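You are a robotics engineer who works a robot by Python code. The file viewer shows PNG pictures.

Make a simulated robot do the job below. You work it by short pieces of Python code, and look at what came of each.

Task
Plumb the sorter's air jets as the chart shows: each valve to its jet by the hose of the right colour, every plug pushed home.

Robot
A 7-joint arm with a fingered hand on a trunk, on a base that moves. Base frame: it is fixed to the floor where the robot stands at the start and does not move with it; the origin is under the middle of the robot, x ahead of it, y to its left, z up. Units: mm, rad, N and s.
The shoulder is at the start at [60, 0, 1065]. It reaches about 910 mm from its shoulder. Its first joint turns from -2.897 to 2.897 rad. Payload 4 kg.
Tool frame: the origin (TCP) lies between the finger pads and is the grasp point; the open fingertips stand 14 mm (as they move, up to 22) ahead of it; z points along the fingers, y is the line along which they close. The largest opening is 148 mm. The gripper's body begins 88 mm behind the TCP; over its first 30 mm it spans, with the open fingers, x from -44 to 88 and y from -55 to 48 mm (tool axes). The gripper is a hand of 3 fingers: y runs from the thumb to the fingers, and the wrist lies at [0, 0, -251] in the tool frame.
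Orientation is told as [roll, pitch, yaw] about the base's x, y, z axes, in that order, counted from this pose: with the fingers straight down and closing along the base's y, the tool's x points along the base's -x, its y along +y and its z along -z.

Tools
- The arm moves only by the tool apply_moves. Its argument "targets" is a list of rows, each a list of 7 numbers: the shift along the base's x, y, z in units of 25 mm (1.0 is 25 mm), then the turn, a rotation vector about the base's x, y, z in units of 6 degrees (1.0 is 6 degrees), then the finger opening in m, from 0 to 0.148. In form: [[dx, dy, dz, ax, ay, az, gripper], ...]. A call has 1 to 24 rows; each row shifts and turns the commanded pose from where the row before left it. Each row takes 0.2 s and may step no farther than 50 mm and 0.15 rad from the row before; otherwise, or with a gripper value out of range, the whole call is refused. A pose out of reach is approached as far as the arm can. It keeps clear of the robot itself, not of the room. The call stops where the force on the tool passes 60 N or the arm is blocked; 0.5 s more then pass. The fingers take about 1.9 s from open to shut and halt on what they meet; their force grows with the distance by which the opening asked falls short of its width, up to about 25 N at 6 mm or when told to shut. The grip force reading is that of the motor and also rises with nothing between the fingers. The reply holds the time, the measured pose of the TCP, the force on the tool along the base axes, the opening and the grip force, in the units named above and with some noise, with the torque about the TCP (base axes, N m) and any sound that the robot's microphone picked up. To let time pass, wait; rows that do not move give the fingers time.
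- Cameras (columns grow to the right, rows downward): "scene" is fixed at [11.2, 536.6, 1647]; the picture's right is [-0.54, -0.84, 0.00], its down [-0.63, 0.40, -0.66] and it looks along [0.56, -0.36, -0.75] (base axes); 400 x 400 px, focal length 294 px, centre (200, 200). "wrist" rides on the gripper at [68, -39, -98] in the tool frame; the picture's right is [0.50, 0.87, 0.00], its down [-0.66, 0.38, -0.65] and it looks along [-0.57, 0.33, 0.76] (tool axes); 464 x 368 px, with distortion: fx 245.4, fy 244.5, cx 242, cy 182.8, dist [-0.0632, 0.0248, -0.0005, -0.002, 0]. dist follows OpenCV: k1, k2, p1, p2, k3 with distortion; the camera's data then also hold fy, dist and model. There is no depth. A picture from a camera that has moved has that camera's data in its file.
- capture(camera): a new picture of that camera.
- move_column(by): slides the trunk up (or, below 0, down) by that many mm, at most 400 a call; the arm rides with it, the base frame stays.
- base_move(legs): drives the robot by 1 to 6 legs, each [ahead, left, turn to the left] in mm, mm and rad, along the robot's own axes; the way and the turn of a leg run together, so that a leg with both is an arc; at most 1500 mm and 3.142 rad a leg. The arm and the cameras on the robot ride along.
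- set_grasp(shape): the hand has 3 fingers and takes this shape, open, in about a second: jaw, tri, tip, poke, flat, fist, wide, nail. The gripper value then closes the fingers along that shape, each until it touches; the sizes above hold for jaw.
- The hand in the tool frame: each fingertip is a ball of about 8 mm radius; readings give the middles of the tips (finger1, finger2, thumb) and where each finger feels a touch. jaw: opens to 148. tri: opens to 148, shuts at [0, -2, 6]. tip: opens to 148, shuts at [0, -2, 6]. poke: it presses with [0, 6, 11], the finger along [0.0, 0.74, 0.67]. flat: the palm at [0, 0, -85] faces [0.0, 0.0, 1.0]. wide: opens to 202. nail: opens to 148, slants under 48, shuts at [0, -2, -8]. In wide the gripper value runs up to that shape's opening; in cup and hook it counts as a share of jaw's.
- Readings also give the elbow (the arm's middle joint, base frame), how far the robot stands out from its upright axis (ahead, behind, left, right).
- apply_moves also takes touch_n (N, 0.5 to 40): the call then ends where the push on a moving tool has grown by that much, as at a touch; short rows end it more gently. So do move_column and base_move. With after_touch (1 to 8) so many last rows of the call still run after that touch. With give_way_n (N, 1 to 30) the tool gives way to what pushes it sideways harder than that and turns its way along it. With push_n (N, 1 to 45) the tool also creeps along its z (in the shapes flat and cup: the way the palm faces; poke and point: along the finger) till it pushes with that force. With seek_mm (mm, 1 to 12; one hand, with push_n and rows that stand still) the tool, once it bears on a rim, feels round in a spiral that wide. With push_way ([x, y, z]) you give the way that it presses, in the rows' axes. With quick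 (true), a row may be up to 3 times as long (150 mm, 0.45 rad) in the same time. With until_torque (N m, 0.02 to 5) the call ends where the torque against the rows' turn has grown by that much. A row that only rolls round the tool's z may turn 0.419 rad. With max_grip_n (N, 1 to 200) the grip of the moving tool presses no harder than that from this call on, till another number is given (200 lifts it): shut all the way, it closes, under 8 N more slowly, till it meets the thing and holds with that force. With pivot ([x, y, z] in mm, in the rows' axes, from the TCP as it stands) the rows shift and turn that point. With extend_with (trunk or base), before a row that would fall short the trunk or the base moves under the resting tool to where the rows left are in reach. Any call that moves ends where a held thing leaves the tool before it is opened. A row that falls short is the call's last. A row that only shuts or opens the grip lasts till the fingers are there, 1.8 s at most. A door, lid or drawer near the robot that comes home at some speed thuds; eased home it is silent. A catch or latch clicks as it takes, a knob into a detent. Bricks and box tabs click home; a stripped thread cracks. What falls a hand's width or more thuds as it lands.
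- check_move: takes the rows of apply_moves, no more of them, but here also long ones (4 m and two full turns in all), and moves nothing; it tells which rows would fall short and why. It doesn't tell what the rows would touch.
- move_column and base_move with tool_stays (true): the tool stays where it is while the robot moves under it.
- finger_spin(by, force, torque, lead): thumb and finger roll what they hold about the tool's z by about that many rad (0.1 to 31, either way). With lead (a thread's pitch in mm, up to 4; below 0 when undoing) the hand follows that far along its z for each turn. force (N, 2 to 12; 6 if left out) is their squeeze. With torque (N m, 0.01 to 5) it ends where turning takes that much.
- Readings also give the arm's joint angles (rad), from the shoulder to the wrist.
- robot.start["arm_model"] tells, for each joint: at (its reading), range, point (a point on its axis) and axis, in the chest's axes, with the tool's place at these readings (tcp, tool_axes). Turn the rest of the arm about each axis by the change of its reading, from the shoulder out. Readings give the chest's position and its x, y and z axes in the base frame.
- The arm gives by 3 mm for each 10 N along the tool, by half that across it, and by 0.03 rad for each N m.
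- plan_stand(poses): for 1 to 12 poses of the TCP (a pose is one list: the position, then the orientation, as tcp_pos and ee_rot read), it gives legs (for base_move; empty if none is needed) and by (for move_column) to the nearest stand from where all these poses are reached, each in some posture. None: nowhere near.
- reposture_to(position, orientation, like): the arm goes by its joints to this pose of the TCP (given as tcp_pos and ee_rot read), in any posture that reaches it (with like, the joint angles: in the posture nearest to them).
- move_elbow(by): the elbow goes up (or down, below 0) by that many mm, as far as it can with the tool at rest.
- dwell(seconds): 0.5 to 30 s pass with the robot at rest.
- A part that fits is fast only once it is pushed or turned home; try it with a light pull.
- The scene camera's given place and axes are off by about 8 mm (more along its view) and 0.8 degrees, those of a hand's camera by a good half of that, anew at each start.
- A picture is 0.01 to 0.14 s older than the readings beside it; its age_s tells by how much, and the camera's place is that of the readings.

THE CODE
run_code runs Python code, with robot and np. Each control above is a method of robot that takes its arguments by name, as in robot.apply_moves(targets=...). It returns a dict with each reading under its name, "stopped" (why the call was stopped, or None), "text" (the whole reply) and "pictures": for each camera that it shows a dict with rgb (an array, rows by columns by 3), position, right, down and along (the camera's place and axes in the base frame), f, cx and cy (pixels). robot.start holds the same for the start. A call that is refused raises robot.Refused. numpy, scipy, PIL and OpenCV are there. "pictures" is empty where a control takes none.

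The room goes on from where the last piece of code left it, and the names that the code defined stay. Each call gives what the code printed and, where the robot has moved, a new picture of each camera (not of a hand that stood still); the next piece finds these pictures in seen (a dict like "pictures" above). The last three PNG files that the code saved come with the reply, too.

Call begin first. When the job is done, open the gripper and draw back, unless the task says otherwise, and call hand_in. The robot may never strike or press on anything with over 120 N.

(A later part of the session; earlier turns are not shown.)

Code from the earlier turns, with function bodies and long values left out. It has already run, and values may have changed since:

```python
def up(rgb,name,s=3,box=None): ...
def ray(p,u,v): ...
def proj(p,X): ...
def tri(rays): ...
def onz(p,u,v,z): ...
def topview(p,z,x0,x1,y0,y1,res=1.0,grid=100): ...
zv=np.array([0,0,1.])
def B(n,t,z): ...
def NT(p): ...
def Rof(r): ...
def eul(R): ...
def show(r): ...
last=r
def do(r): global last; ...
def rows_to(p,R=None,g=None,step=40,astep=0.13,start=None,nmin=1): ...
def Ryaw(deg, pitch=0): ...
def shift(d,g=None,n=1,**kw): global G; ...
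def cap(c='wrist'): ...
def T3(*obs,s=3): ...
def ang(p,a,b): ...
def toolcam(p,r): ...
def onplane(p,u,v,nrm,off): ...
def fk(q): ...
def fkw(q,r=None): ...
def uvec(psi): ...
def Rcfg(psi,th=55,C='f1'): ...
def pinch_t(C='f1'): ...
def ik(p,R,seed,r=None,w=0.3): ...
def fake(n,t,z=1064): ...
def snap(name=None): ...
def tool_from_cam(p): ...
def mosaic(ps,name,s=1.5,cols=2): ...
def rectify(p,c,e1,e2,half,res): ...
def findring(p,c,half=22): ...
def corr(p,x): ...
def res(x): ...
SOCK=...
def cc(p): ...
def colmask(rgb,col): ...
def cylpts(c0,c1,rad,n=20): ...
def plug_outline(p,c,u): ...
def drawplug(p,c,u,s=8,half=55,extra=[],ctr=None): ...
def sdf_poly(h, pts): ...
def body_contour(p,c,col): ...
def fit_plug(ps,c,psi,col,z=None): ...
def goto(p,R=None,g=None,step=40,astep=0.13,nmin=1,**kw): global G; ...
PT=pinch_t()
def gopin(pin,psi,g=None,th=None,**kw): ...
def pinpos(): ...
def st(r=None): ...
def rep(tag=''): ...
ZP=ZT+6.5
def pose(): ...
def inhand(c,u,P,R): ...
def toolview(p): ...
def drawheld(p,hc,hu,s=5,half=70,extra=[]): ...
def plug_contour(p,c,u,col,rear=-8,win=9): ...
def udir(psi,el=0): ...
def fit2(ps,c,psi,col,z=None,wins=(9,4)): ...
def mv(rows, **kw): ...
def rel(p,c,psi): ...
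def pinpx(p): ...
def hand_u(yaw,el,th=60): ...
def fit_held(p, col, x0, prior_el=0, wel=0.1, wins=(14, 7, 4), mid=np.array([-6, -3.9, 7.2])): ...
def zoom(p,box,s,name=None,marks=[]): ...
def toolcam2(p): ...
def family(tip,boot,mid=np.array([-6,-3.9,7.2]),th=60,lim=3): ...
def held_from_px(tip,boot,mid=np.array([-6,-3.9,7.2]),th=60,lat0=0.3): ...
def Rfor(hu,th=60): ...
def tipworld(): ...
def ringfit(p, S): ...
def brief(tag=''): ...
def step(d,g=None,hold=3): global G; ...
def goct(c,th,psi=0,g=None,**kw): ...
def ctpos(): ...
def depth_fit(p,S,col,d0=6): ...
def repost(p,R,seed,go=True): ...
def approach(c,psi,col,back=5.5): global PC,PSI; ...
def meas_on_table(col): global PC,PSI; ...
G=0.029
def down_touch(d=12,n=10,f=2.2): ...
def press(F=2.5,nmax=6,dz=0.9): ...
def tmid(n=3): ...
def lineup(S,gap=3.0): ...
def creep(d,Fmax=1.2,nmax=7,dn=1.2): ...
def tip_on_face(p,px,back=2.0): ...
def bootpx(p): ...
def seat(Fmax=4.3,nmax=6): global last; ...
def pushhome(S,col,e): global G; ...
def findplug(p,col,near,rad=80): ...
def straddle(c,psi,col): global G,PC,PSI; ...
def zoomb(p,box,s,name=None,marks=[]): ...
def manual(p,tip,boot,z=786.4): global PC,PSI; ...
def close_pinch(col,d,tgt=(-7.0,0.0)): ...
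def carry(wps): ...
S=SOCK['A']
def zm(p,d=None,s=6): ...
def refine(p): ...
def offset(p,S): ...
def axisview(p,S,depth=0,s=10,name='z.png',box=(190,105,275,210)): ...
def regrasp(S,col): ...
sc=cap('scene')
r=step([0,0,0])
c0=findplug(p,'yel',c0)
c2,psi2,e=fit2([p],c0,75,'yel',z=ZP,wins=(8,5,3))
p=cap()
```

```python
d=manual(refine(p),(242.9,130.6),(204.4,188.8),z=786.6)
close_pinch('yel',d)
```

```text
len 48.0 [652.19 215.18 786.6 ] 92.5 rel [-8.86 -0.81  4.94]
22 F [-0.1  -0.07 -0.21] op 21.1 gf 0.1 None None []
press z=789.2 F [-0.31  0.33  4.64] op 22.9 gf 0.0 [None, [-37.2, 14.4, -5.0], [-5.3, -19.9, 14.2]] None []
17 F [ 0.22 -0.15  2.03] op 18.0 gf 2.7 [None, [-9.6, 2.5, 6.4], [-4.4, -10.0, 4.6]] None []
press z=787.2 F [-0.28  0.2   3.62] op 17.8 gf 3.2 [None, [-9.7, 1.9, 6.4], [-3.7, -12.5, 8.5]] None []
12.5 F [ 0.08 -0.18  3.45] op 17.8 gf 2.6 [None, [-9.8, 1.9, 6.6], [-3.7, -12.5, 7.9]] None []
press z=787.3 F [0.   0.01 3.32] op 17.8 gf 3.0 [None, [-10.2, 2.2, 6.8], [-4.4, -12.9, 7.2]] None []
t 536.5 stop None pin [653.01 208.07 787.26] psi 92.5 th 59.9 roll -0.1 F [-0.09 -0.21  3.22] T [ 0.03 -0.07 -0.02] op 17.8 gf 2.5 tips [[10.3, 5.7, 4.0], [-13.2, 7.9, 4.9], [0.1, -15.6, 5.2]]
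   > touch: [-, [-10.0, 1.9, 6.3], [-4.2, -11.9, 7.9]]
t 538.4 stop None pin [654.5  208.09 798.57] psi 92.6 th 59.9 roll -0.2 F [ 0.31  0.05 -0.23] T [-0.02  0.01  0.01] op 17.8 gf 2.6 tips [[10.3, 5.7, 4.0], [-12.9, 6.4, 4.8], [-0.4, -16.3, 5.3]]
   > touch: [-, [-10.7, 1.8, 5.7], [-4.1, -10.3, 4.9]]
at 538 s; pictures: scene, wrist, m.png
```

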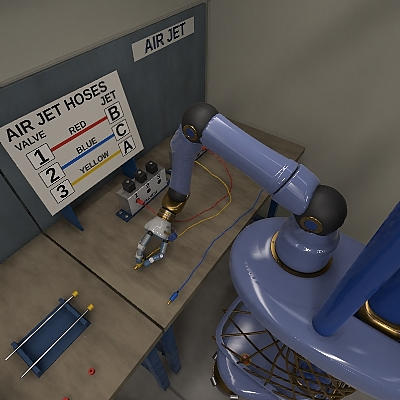

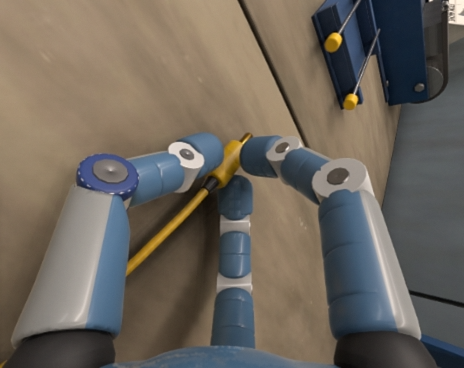

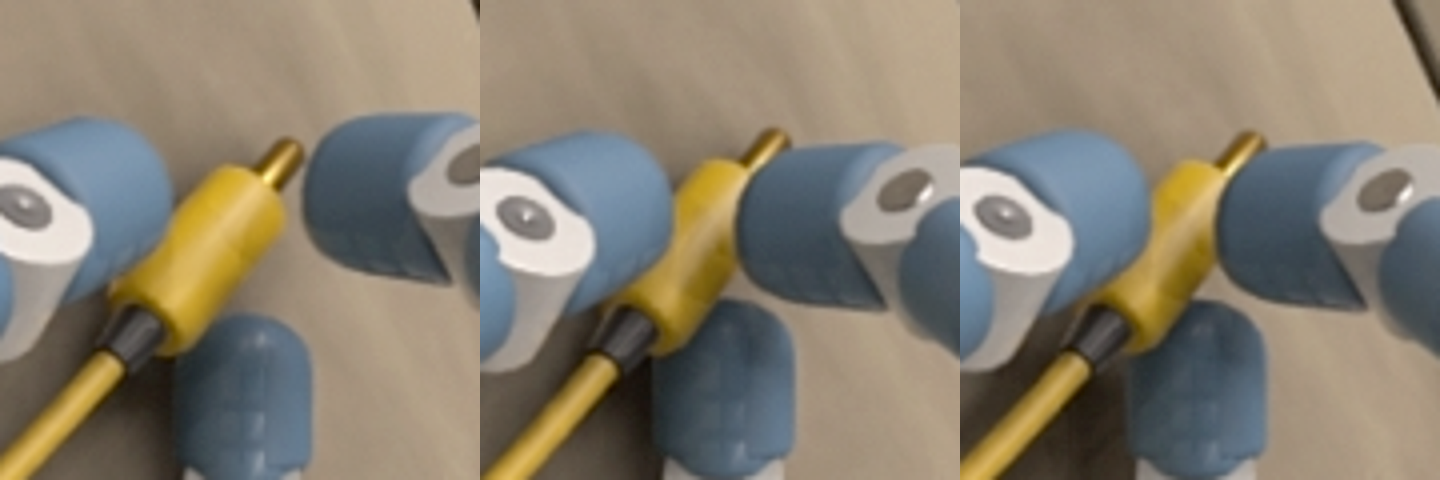

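```python
S=SOCK['3']
ok=carry([(660,185,850,85),(690,60,895,45),(738,-65,885,10),(767,-76,844,7)])
if ok: mid=tmid()
p=snap();st();print(mid)
zoomb(p,(190,95,275,210),10,'z.png');
up(cap('scene')['rgb'],'s.png',4,(90,110,320,320))
```

```text
(660, 185, 850, 85) F [-0.62 -0.51  0.  ] op 16.7 gf 3.4 [None, [-9.9, 2.2, 6.0], [-3.4, -10.0, 4.5]] None []
(690, 60, 895, 45) F [ 0.09  0.5  -0.4 ] op 16.2 gf 3.2 [None, [-10.5, 1.8, 5.8], [-4.2, -10.6, 4.6]] None []
(738, -65, 885, 10) F [ 0.28 -0.11 -0.6 ] op 15.9 gf 3.1 [None, [-11.1, 0.9, 6.6], [-4.5, -11.9, 4.6]] None []
(767, -76, 844, 7) F [-0.06  0.13  0.4 ] op 15.9 gf 3.0 [None, [-10.8, 0.1, 7.1], [-3.7, -11.0, 4.6]] None []
t 548.1 stop None pin [769.08 -76.04 843.19] psi 7.1 th 60.0 roll -0.2 F [ 0.   -0.28 -0.06] T [ 0.01  0.01 -0.02] op 15.0 gf 2.9 tips [[9.0, 5.3, 3.5], [-13.0, 8.7, 4.6], [0.0, -14.8, 5.0]]
   > touch: [-, [-10.9, 2.5, 6.9], [-3.5, -9.7, 6.0]]
[-7.73 -4.62  6.15]
at 548 s; pictures: scene, wrist, z.png, s.png
```

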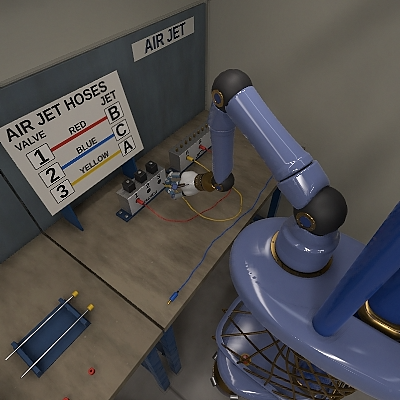

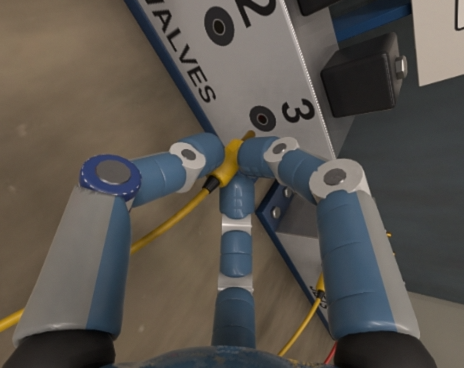

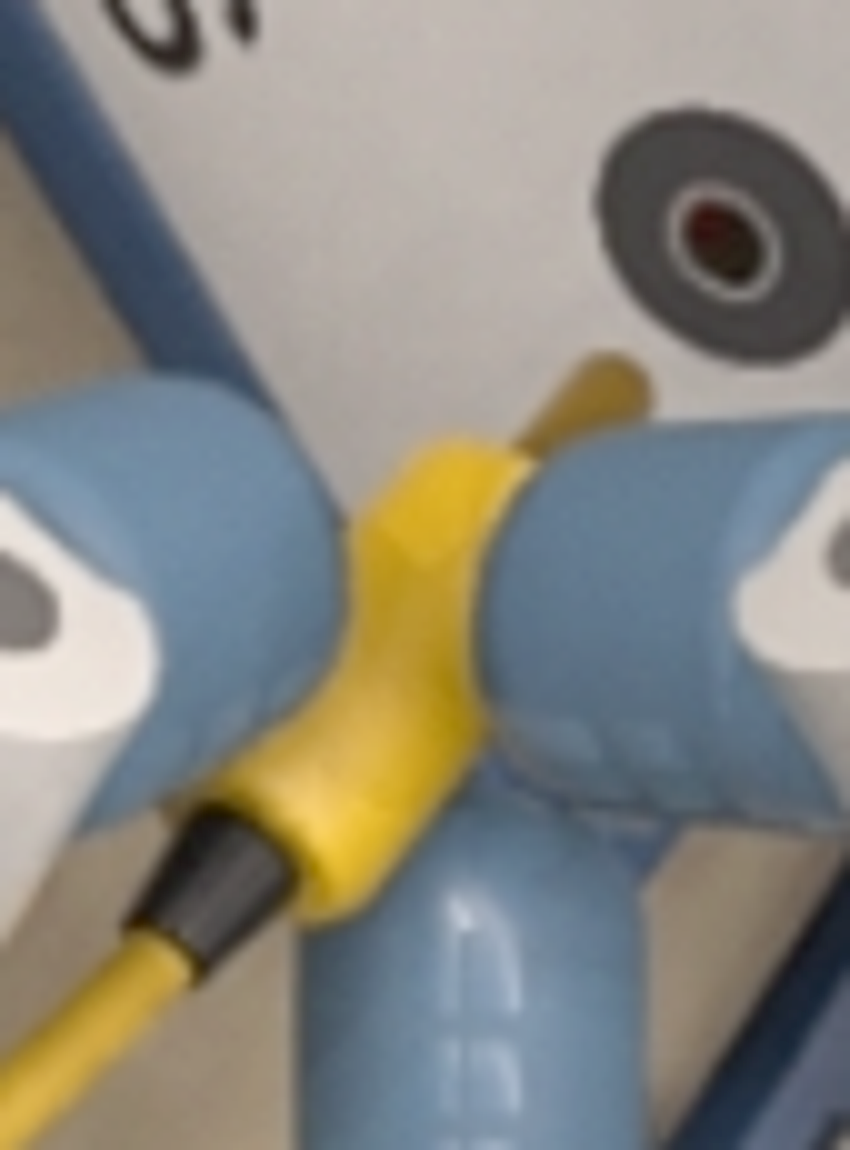

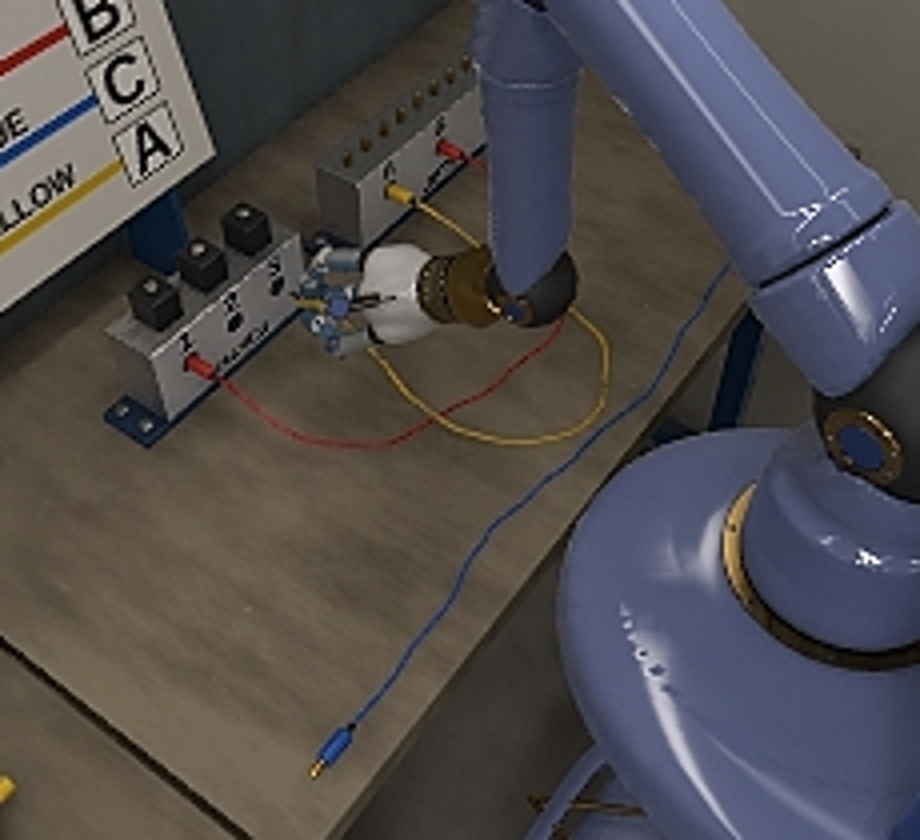

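```python
ht,hu=held_from_px((251.0,134.5),(206.2,190.3),mid=mid,lat0=0.2)
p,d=lineup(S)
```

```text
held: yaw -3.6 el 3.7 from rear 6.3 lat 0.0 up -0.7
 F [ 0.32 -0.07 -0.27] op 15.0 gf 2.9 [None, [-11.5, 2.3, 7.2], [-4.2, -9.6, 6.7]] None []
   ring (array([823.2 , -74.44, 841.79]), 61) tip->hole (gap,t,z) [ 5.39 -0.14 -0.23]
   ring (array([823.2 , -74.08, 841.53]), 58) tip->hole (gap,t,z) [ 2.9   0.12 -1.48]
[232.56 152.07 274.  ]
at 550 s; pictures: scene, wrist, z.png
```

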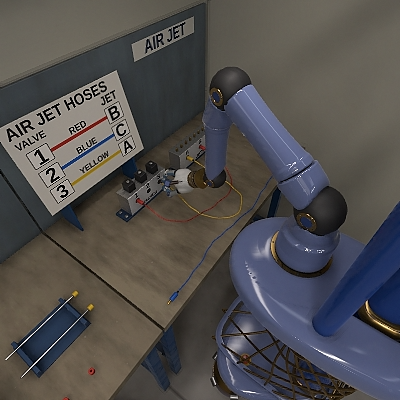

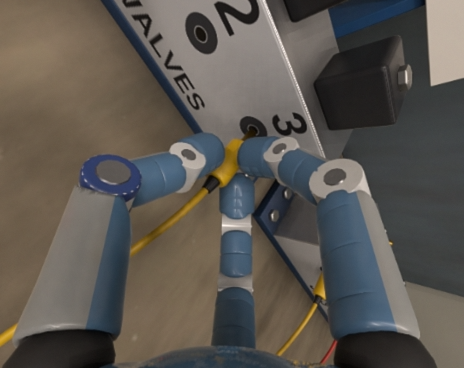

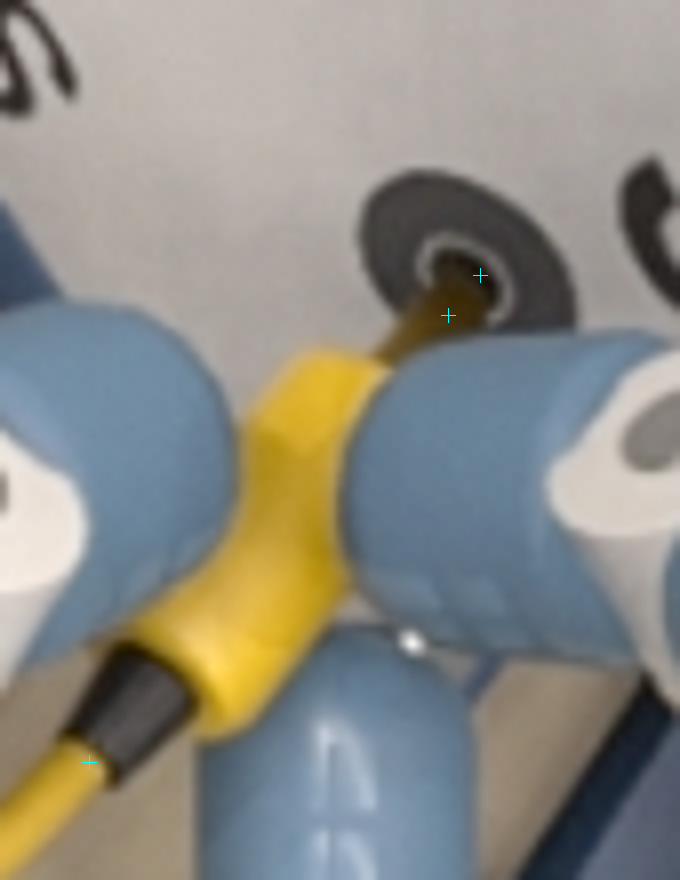

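```python
r=step(B(d[0]-2.0,d[1],d[2]),hold=2);d=offset(cap(),S)
p,d=creep(d,Fmax=1.1,dn=1.0,nmax=8)
axisview(p,S,2.5,s=8);
```

```text
ring (array([823.2 , -73.75, 840.24]), 59) tip->hole (gap,t,z) [ 3.11 -0.09 -0.54]
0 F [ 0.11 -0.04 -0.22] op 15.5 gf 3.2 [None, [-11.0, 2.2, 7.9], [-4.0, -10.8, 6.2]] None []
   ring (array([823.2 , -74.36, 840.87]), 59) tip->hole (gap,t,z) [ 1.2   0.48 -0.02]
1 F [-0.07 -0.19 -0.22] op 15.5 gf 3.1 [None, [-10.7, 1.7, 6.4], [-3.9, -9.4, 5.9]] None []
   ring (array([823.2 , -74.34, 840.94]), 58) tip->hole (gap,t,z) [ 1.15  0.49 -0.06]
2 F [-0.37 -0.13 -0.03] op 14.8 gf 3.6 [None, [-10.8, 1.6, 7.1], [-3.9, -10.1, 5.6]] None []
   ring (array([823.2 , -74.01, 841.07]), 55) tip->hole (gap,t,z) [ 0.34 -0.05  0.37]
3 F [-2.16 -0.34  0.24] op 14.9 gf 2.7 [None, [-10.9, 1.7, 6.6], [-4.4, -9.9, 6.4]] None []
   ring (array([823.2 , -73.88, 841.19]), 55) tip->hole (gap,t,z) [-0.3   0.27  0.46]
at 555 s; pictures: scene, wrist, m.png, z.png
```

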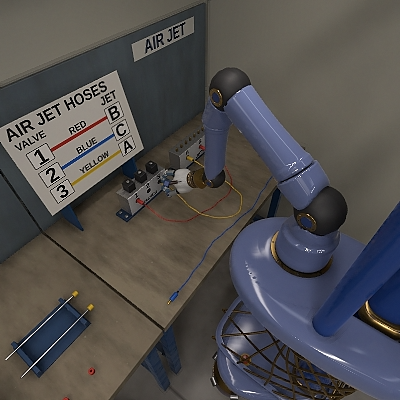

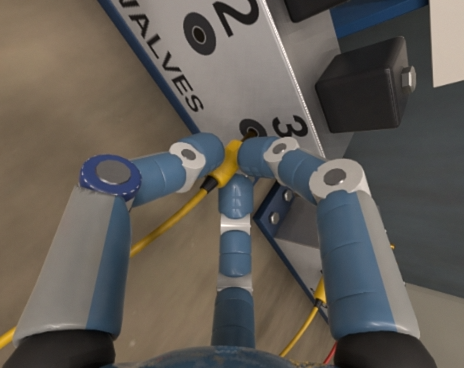

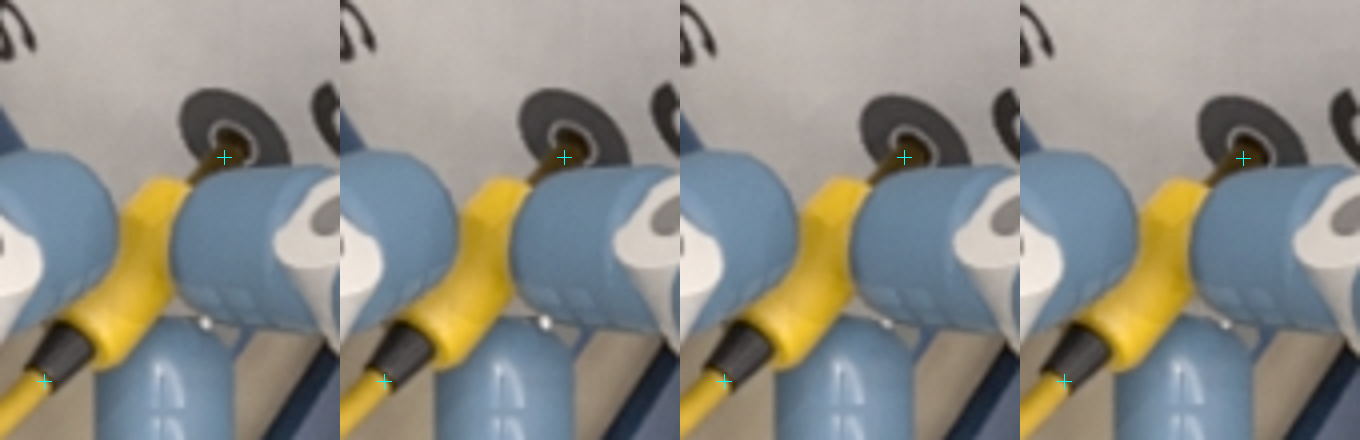

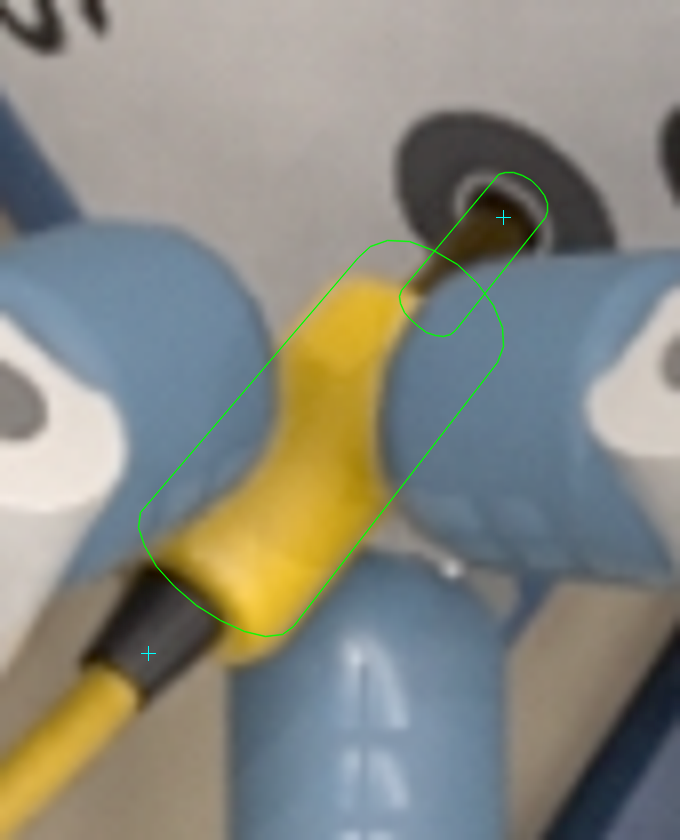

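```python
pc1=refine(p)
X,e=tip_on_face(pc1,(250.2,134.8));print(e)
a,R=tool_from_cam(pc1);ht_old=ht.copy();ht=R.T@(X-a)+0.8*hu;print(ht-ht_old)
r=step(B(-3,0,0),hold=2);brief();p=cap();d=offset(p,S)
r=step(B(d[0]-1.5,d[1],d[2]),hold=2);brief();p=cap();d=offset(p,S)
p,d=creep(d,Fmax=1.1,dn=1.0,nmax=8)
axisview(p,S,2.5,s=8);
```

```text
[2.   0.43 1.22]
[-0.27  0.08  1.08]
 F [ 0.04 -0.    0.06] op 15.1 gf 2.9 [None, [-9.9, 2.0, 7.5], [-4.3, -9.2, 6.1]] None []
   ring (array([823.2 , -74.56, 840.22]), 58) tip->hole (gap,t,z) [1.9  0.2  0.28]
 F [-0.03 -0.11 -0.15] op 15.2 gf 3.2 [None, [-11.3, 1.3, 6.8], [-4.3, -9.7, 6.0]] None []
   ring (array([823.2 , -74.48, 840.46]), 59) tip->hole (gap,t,z) [2.16 0.25 0.7 ]
0 F [ 0.55 -0.13  0.19] op 15.3 gf 3.1 [None, [-10.5, 2.0, 7.1], [-3.4, -10.5, 5.8]] None []
   ring (array([823.2 , -74.04, 841.56]), 59) tip->hole (gap,t,z) [0.25 0.75 0.44]
1 F [-0.04 -0.12 -0.29] op 15.3 gf 3.6 [None, [-10.8, 1.9, 6.8], [-3.3, -10.5, 6.4]] None []
   ring (array([823.2 , -74.13, 840.68]), 55) tip->hole (gap,t,z) [-0.33 -0.28 -0.29]
2 F [-0.15  0.24 -0.38] op 15.2 gf 2.8 [None, [-10.2, 2.3, 6.4], [-3.6, -10.2, 6.0]] None []
   ring (array([823.2 , -74.65, 840.01]), 53) tip->hole (gap,t,z) [-0.98 -1.   -0.32]
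3 F [-0.69  0.62 -0.27] op 15.1 gf 2.9 [None, [-11.6, 0.6, 6.3], [-4.0, -10.3, 5.8]] None []
   ring (array([823.2 , -75.05, 840.62]), 53) tip->hole (gap,t,z) [-2.53  0.7   0.38]
4 F [-1.82  0.2  -0.17] op 15.2 gf 3.5 [None, [-10.4, 0.4, 5.9], [-3.6, -10.4, 6.0]] None []
   ring (array([823.2 , -74.3 , 840.48]), 52) tip->hole (gap,t,z) [-4.12  0.77  0.96]
at 561 s; pictures: scene, wrist, m.png, z.png
```

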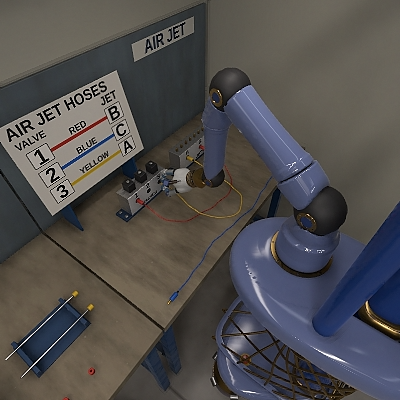

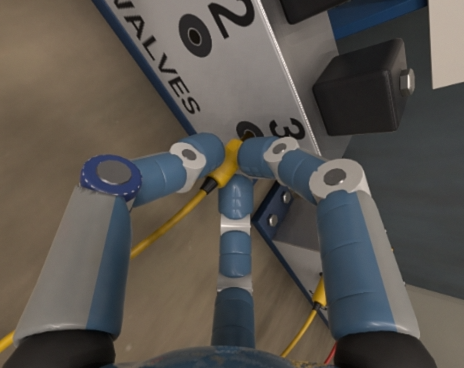

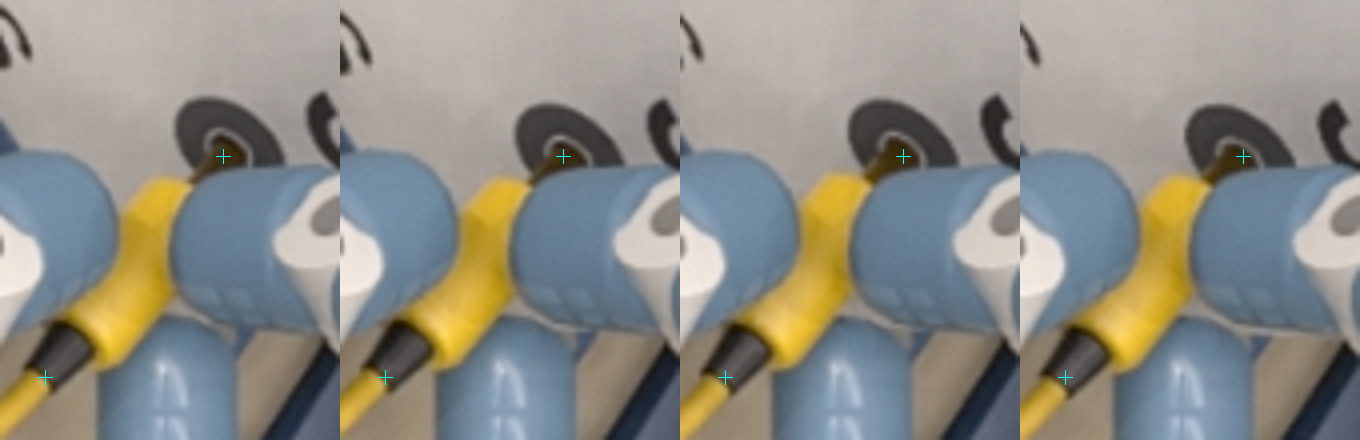

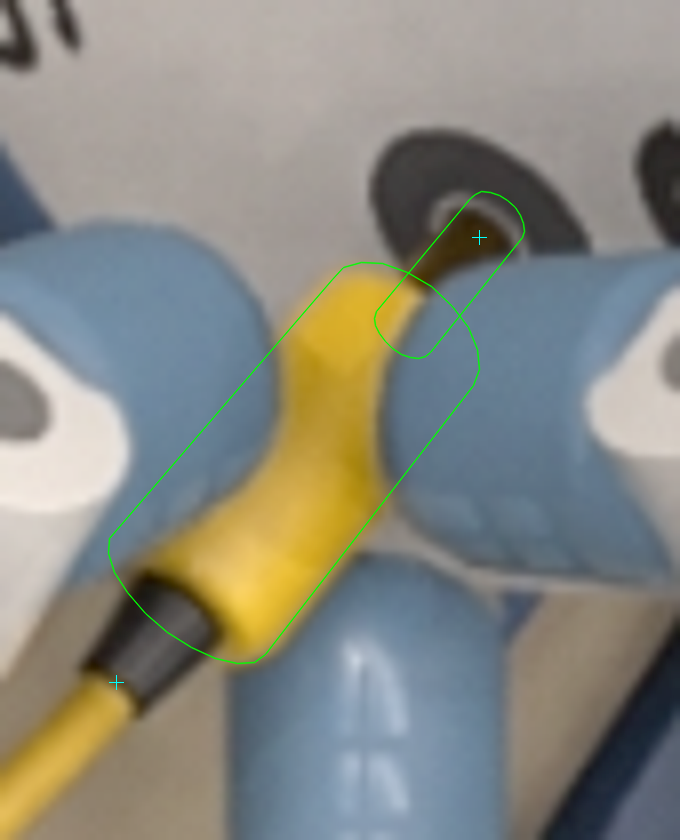

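```python
def seat(d,Fmax=5.8,nmax=8,dmax=-7.6):
    r=do(robot.apply_moves(targets=[[0,0,0,0,0,0,G]]*3,max_grip_n=5));brief('cap5');ims=[]
    for i in range(nmax):
        c_=np.clip(d[1:],-1,1)*(np.abs(d[1:])>0.6)*0.6
        r=step(B(0.9,*c_),hold=3);brief(i);p=cap();d=offset(p,S);ims.append(axisview(p,S,5.0,s=5,name=None))
        F=NT(r['mean force'])
        if r['stopped'] or -F[0]>Fmax or d[0]<dmax: break
    mosaic(ims[-3:],'m.png',1,cols=3);return p,d
p,d=seat(d)
```

```text
cap5 F [-1.98  0.39 -0.45] op 15.2 gf 2.9 [None, [-11.4, 0.6, 6.4], [-4.2, -10.5, 5.7]] None []
0 F [-2.15  0.09 -0.28] op 14.2 gf 2.6 [None, [-9.8, 1.7, 5.5], [-4.1, -8.8, 5.3]] None []
   ring (array([823.2 , -73.51, 840.07]), 50) tip->hole (gap,t,z) [-4.15  0.   -0.35]
1 F [-1.58 -0.25 -0.01] op 14.8 gf 2.7 [None, [-10.4, 2.5, 6.2], [-3.5, -10.2, 5.4]] None []
   ring (array([823.2 , -73.46, 840.38]), 51) tip->hole (gap,t,z) [-4.48  0.04 -0.11]
2 F [-2.52 -0.08 -0.22] op 13.9 gf 5.2 [None, [-10.0, 2.2, 6.3], [-3.7, -9.9, 6.1]] None []
   ring (array([823.2 , -73.81, 840.87]), 49) tip->hole (gap,t,z) [-5.18 -0.39  0.73]
3 F [-3.58 -0.15 -0.05] op 13.7 gf 5.1 [None, [-10.0, 1.4, 6.3], [-3.8, -10.5, 6.5]] None []
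   ring (array([823.2 , -73.75, 840.79]), 51) tip->hole (gap,t,z) [-5.54 -0.03  0.59]
4 F [-3.79 -0.    0.17] op 13.7 gf 4.6 [None, [-9.8, 2.2, 6.7], [-4.0, -10.5, 6.5]] None []
   ring (array([823.2 , -74.53, 840.42]), 51) tip->hole (gap,t,z) [-5.87  0.32  0.1 ]
5 F [-4.73  0.01 -0.09] op 13.9 gf 5.2 [None, [-9.3, 2.6, 6.0], [-3.8, -9.6, 5.5]] None []
   ring (array([823.2 , -74.32, 839.67]), 49) tip->hole (gap,t,z) [-6.21 -0.22 -0.29]
6 F [-4.46  0.49  0.04] op 13.9 gf 4.7 [None, [-10.5, 1.1, 5.7], [-3.9, -10.3, 5.9]] None []
   ring (array([823.2 , -74.36, 839.63]), 49) tip->hole (gap,t,z) [-6.21 -0.29 -0.33]
7 F [-3.32  0.3   0.3 ] op 13.9 gf 5.3 [None, [-9.8, 1.8, 5.7], [-3.9, -10.1, 6.4]] None []
   ring (array([823.2 , -73.79, 840.77]), 45) tip->hole (gap,t,z) [-7.98  0.04 -0.34]
at 570 s; pictures: scene, wrist, m.png
```

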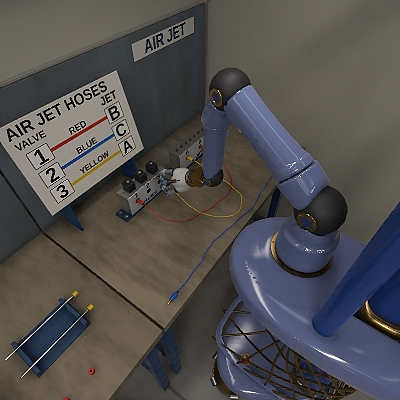

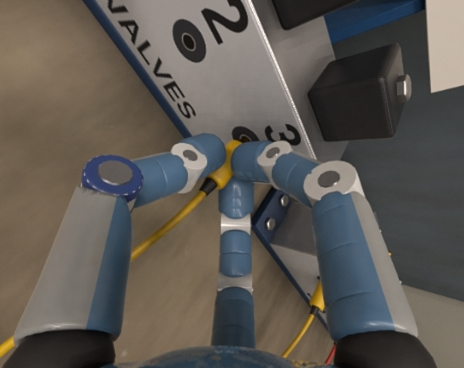

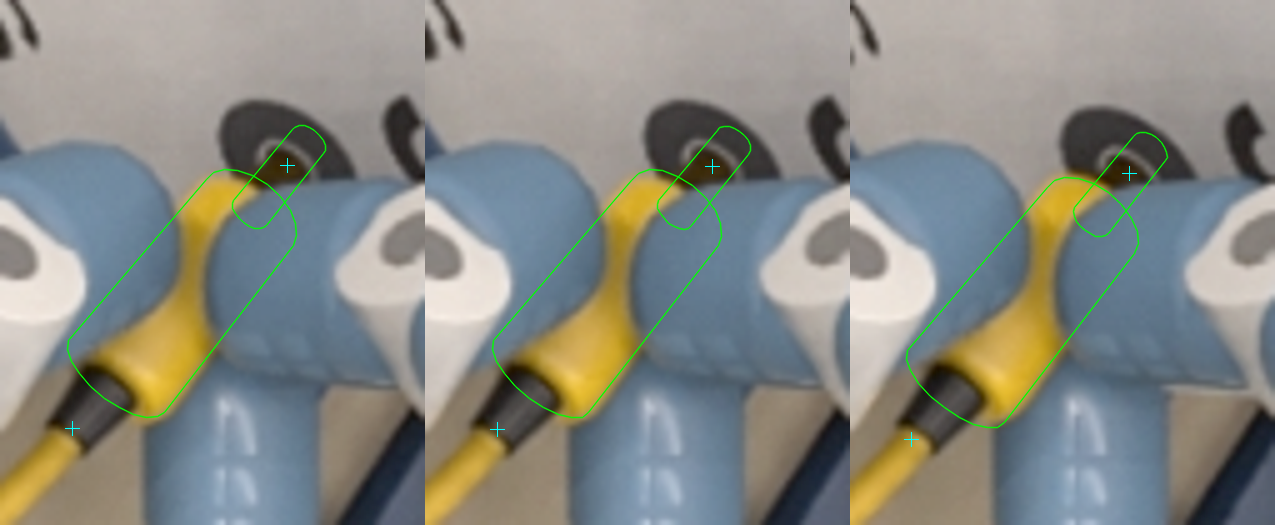

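```python
e=regrasp(S,'yel')
import shutil;shutil.copy('m.png','m0.png')
if e is not None and np.abs(e).max()<3: pushhome(S,'yel',e)
```

```text
unload F [-2.7   0.17  0.09] op 13.9 gf 4.8 [None, [-9.6, 0.6, 6.8], [-4.6, -10.0, 6.0]] None []
21 F [-0.73 -0.33  0.1 ] op 21.6 gf 0.1 None None []
31 F [-0.1  -0.04 -0.04] op 32.0 gf 0.1 None None []
plug there 0.9343326818634753
err [-1.45  0.08 -0.84] [ 0.04 -0.45 -0.11]
18 F [-0.29 -0.05  0.17] op 17.8 gf 2.9 [[5.0, 1.4, 5.3], [-7.2, 3.9, 4.3], [-2.1, -7.8, 4.4]] None []
shut F [1.27 0.33 0.31] op 17.0 gf 17.4 [[4.1, 1.7, 4.3], [-7.7, 5.1, 3.3], [-0.9, -7.3, 3.5]] None []
0 n=797.9 F [-2.14  0.18  0.24] op 18.0 gf 22.4 [[4.1, 2.5, 4.5], [-7.7, 3.1, 2.9], [-1.4, -8.3, 3.3]] None []
1 n=798.5 F [-3.9   0.35  0.53] op 18.0 gf 24.8 [[3.7, 1.8, 3.7], [-6.8, 3.2, 3.6], [-0.8, -8.3, 2.4]] None []
2 n=798.9 F [-6.04  0.35  2.49] op 18.0 gf 24.4 [[4.5, 1.9, 4.3], [-6.8, 2.8, 3.1], [-0.8, -8.4, 2.8]] None []
3 n=798.9 F [-8.79  0.82  2.13] op 18.5 gf 25.6 [[4.9, 2.2, 3.9], [-6.8, 3.0, 3.2], [-0.3, -8.6, 3.0]] None []
4 n=799.3 F [-10.93   0.46   2.29] op 18.5 gf 25.3 [[4.5, 1.4, 3.7], [-7.5, 2.4, 3.4], [-1.0, -8.0, 3.2]] None []
5 n=799.7 F [-13.97   0.81   4.05] op 18.5 gf 24.7 [[4.9, 2.3, 5.5], [-6.9, 3.4, 3.2], [-0.5, -8.5, 3.7]] None []
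6 n=800.9 F [-13.44   1.12   2.34] op 18.6 gf 24.8 [[5.0, 1.8, 4.3], [-7.2, 3.2, 2.4], [-1.1, -8.0, 2.6]] None []
7 n=801.4 F [-14.79   0.59   2.98] op 18.6 gf 24.8 [[4.5, 2.0, 4.5], [-6.9, 3.1, 3.2], [-1.0, -7.9, 2.5]] None []
8 n=805.2 F [-12.27   1.89   1.66] op 18.7 gf 25.2 [[4.9, 2.8, 4.2], [-6.9, 2.7, 3.3], [-0.7, -8.6, 3.5]] None ['heard: snap']
9 n=806.4 F [-12.82   1.87   1.33] op 20.0 gf 24.8 [[5.8, 1.8, 2.5], [-7.5, 2.7, 2.9], [-0.5, -8.6, 2.3]] None []
10 n=806.9 F [-16.47   0.6    1.85] op 20.2 gf 25.3 [[5.1, 1.9, 3.3], [-7.2, 2.5, 2.0], [-1.1, -8.0, 2.4]] None []
pull n=805.1 F [ 2.79 -0.11  1.39] op 18.0 gf 24.7 [[5.2, 1.7, 4.4], [-7.7, 3.4, 3.2], [-1.2, -7.5, 3.6]] None []
snap True [14.91 -1.7  -0.23]
[14.53 -0.81 -0.06]
at 602 s; pictures: scene, wrist, m0.png, m.png
```

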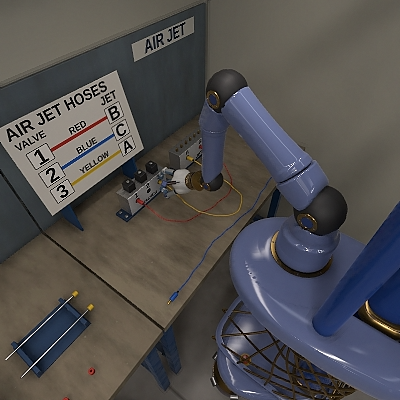

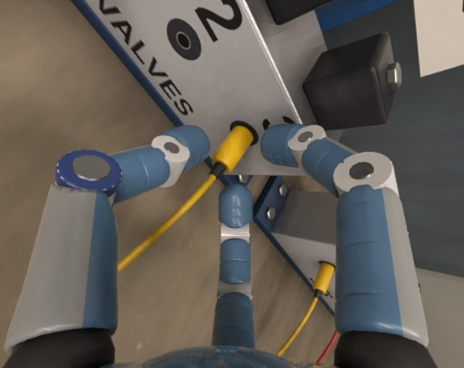

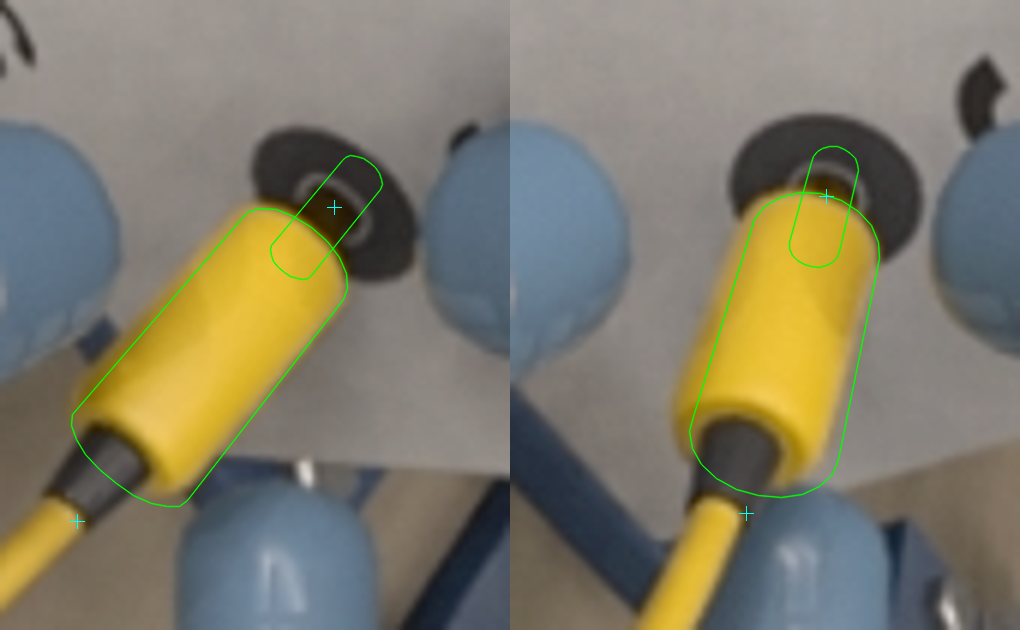

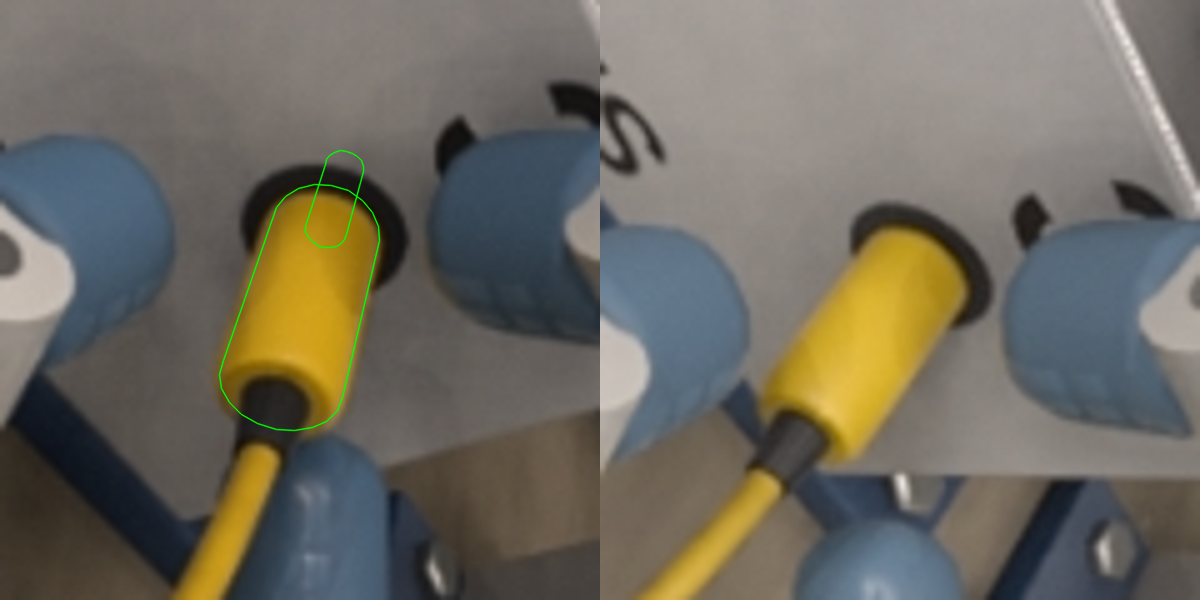

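```python
r=shift(B(-15,0,25),n=3);r=gopin(B(750,-70,940),0,g=0.07,step=25)
r=do(robot.base_move(legs=[[-60,0,0]]));print(NT(list(r['robot x, y, heading'][:2])+[0]),r['stands out'],r['stopped'])
sc=cap('scene');c0=onz(sc,173.3,296.8,ZP);print(NT(c0))
r=gopin(B(620,100,920),50,step=25);st()
R=Rcfg(85,60);print(robot.check_move(targets=rows_to(B(505,190,880)-R@PT,R,G))['text'])
r=gopin(B(505,190,880),85,step=25);r=step([0,0,0]);p=snap();st();print(last['joint angles'])
c0=findplug(p,'blu',c0)
c2,psi2,e=fit2([p],c0,90,'blu',z=ZP,wins=(8,5,3));print(NT(c2),psi2,e)
up(drawplug(p,c2,uvec(psi2),s=6,half=50),'m.png',1)
up(sc['rgb'],'s.png',4,(90,110,320,320))
```

```text
[119.06  -7.68   0.  ] [606.0, 330.0, 328.0, 293.0] None
[490.01 245.28 786.5 ]
t 607.8 stop None pin [619.49  99.85 920.86] psi 50.2 th 59.9 roll -0.2 F [ 0.65 -0.25 -0.9 ] T [-0.01 -0.02  0.03] op 70.2 gf 0.0 tips [[36.9, 21.0, 5.7], [-37.8, 22.8, 6.0], [-0.2, -42.4, 5.7]]
every row is in reach
fingertips at the last pose, as now bent (base frame): [[395.0, 383.0, 924.0], [440.0, 363.0, 869.0], [368.0, 342.0, 868.0]]
t 611.0 stop None pin [504.8  186.94 880.57] psi 84.7 th 60.1 roll 0.2 F [-0.06  0.07 -0.12] T [-0.    0.02  0.  ] op 70.2 gf 0.1 tips [[36.9, 21.0, 5.7], [-37.8, 22.8, 6.0], [-0.2, -42.4, 5.7]]
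[0.131, 0.829, 0.058, 2.334, -1.559, -1.007, 1.019]
[array([808.19, 849.17, 786.5 ]), array([664.59, 536.78, 786.5 ]), array([716.01, 504.54, 786.5 ]), array([493.68, 234.05, 786.5 ]), array([1022.52,  710.4 ,  786.5 ]), array([469.5, 190.4, 786.5]), array([474.33, 170.97, 786.5 ]), array([444.31, 144.02, 786.5 ]), array([1488.05,  467.94,  786.5 ]), array([506.35, 110.95, 786.5 ]), array([625.49, 201.58, 786.5 ]), array([658.4 , 156.29, 786.5 ]), array([1056.65,  256.51,  786.5 ]), array([706.3 , 107.22, 786.5 ]), array([731.9 ,  71.13, 786.5 ]), array([639.55,  61.48, 786.5 ]), array([796.04,  75.4 , 786.5 ])]
[495.71 235.24 786.5 ] 74.85251620089248 1.2561237641637086
at 611 s; pictures: scene, wrist, m.png, s.png
```

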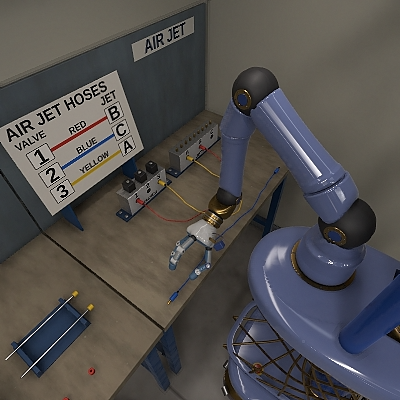

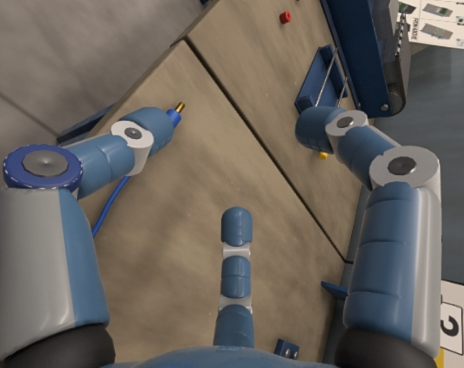

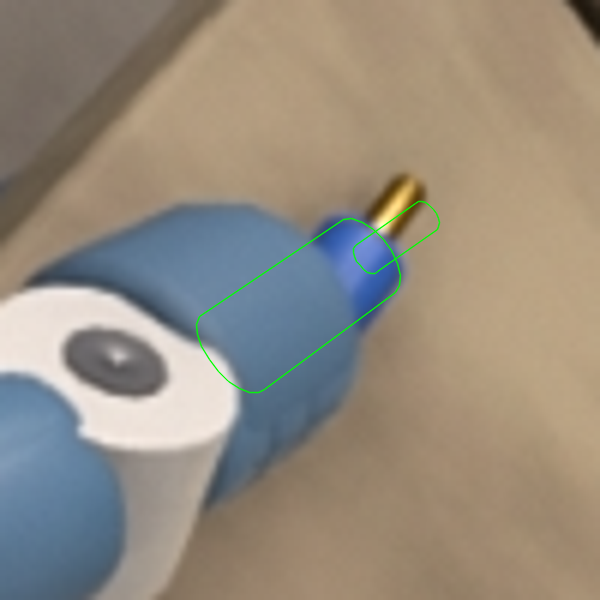

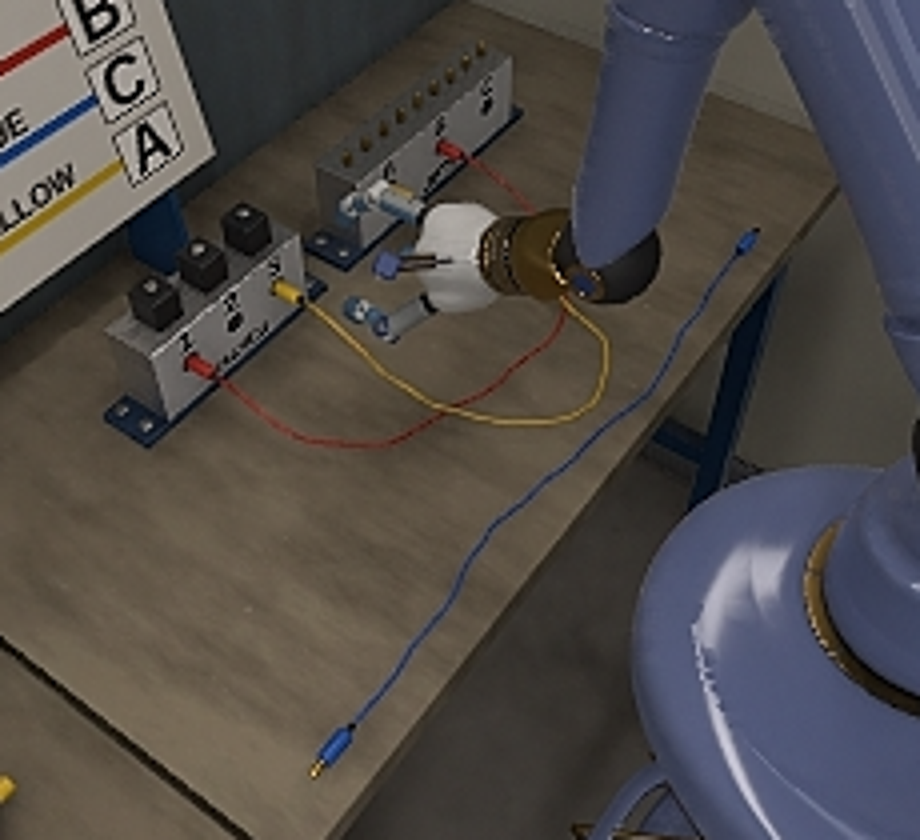

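```python
def colmask(rgb,col):
    f=np.asarray(rgb).astype(float)+1;r,g,b=f[...,0],f[...,1],f[...,2]
    if col=='red': s=((r-g)/(r+g)-0.1)/0.45
    elif col=='yel': s=((g-b)/(g+b)-0.12)/0.5
    else: s=((b-g)/(b+g)-0.06)/0.26
    return np.clip(s,0,1)
c0=B(493,236,ZP)
r=gopin(c0-7*uvec(92)+55*zv,92,g=0.06,step=20);r=gopin(c0-7*uvec(92)+24*zv,92,step=15);p=snap();st()
c2,psi2,e=fit2([p],c0,92,'blu',z=ZP,wins=(14,8,4));print(NT(c2),psi2,e)
up(drawplug(p,c2,uvec(psi2),s=6,half=55),'m.png',1)
```

```text
t 613.6 stop None pin [493.03 228.27 809.54] psi 91.9 th 59.6 roll 0.1 F [0.09 0.35 0.13] T [-0.04 -0.01  0.  ] op 58.8 gf 0.1 tips [[33.0, 19.3, 5.8], [-33.4, 19.1, 5.5], [1.0, -38.1, 5.7]]
[498.26 234.12 786.5 ] 89.72833945517613 1.241211147891038
at 614 s; pictures: scene, wrist, m.png
```

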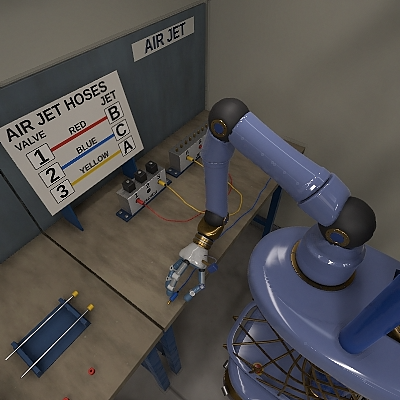

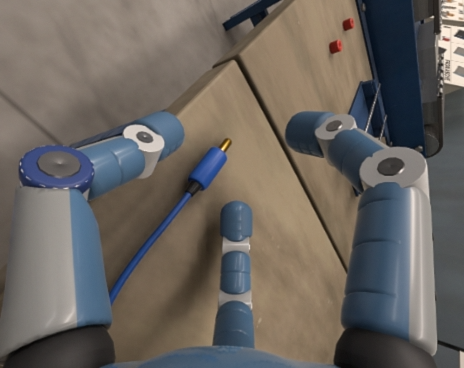

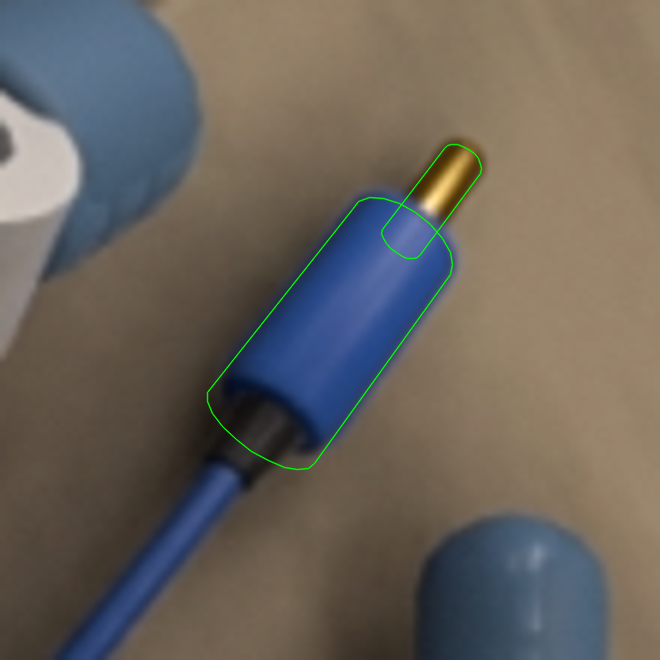

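```python
PC,PSI=c2+1.2*uvec(psi2),psi2
r=do(robot.apply_moves(targets=[[0,0,0,0,0,0,0.030]]*4,max_grip_n=3));G=0.030
r=gopin(PC-7*uvec(PSI)+14*zv,PSI);r=step([0,0,0],hold=2)
e_=PC-7*uvec(PSI)-pinpos();print(NT(e_));r=shift([e_[0],e_[1],-3],n=2)
r=down_touch(9,8);st()
p,d=meas_on_table('blu');zoomb(p,(190,110,270,210),8,'z.png');
```

```text
[  0.05  -0.64 -14.84]
t 619.8 stop None pin [497.24 228.78 791.  ] psi 90.0 th 60.2 roll -0.4 F [-0.48  0.29  1.45] T [-0.01  0.03  0.04] op 29.7 gf 0.1 tips [[20.4, 11.9, 5.2], [-19.0, 10.7, 6.5], [0.0, -23.5, 5.8]]
   > touch: [-, -, [-5.4, -24.8, 14.7]]
table 780.2 fit [498.69 235.17 786.65] 89.6 1.23 rel [-6.52  0.13  4.89]
at 620 s; pictures: scene, wrist, z.png
```

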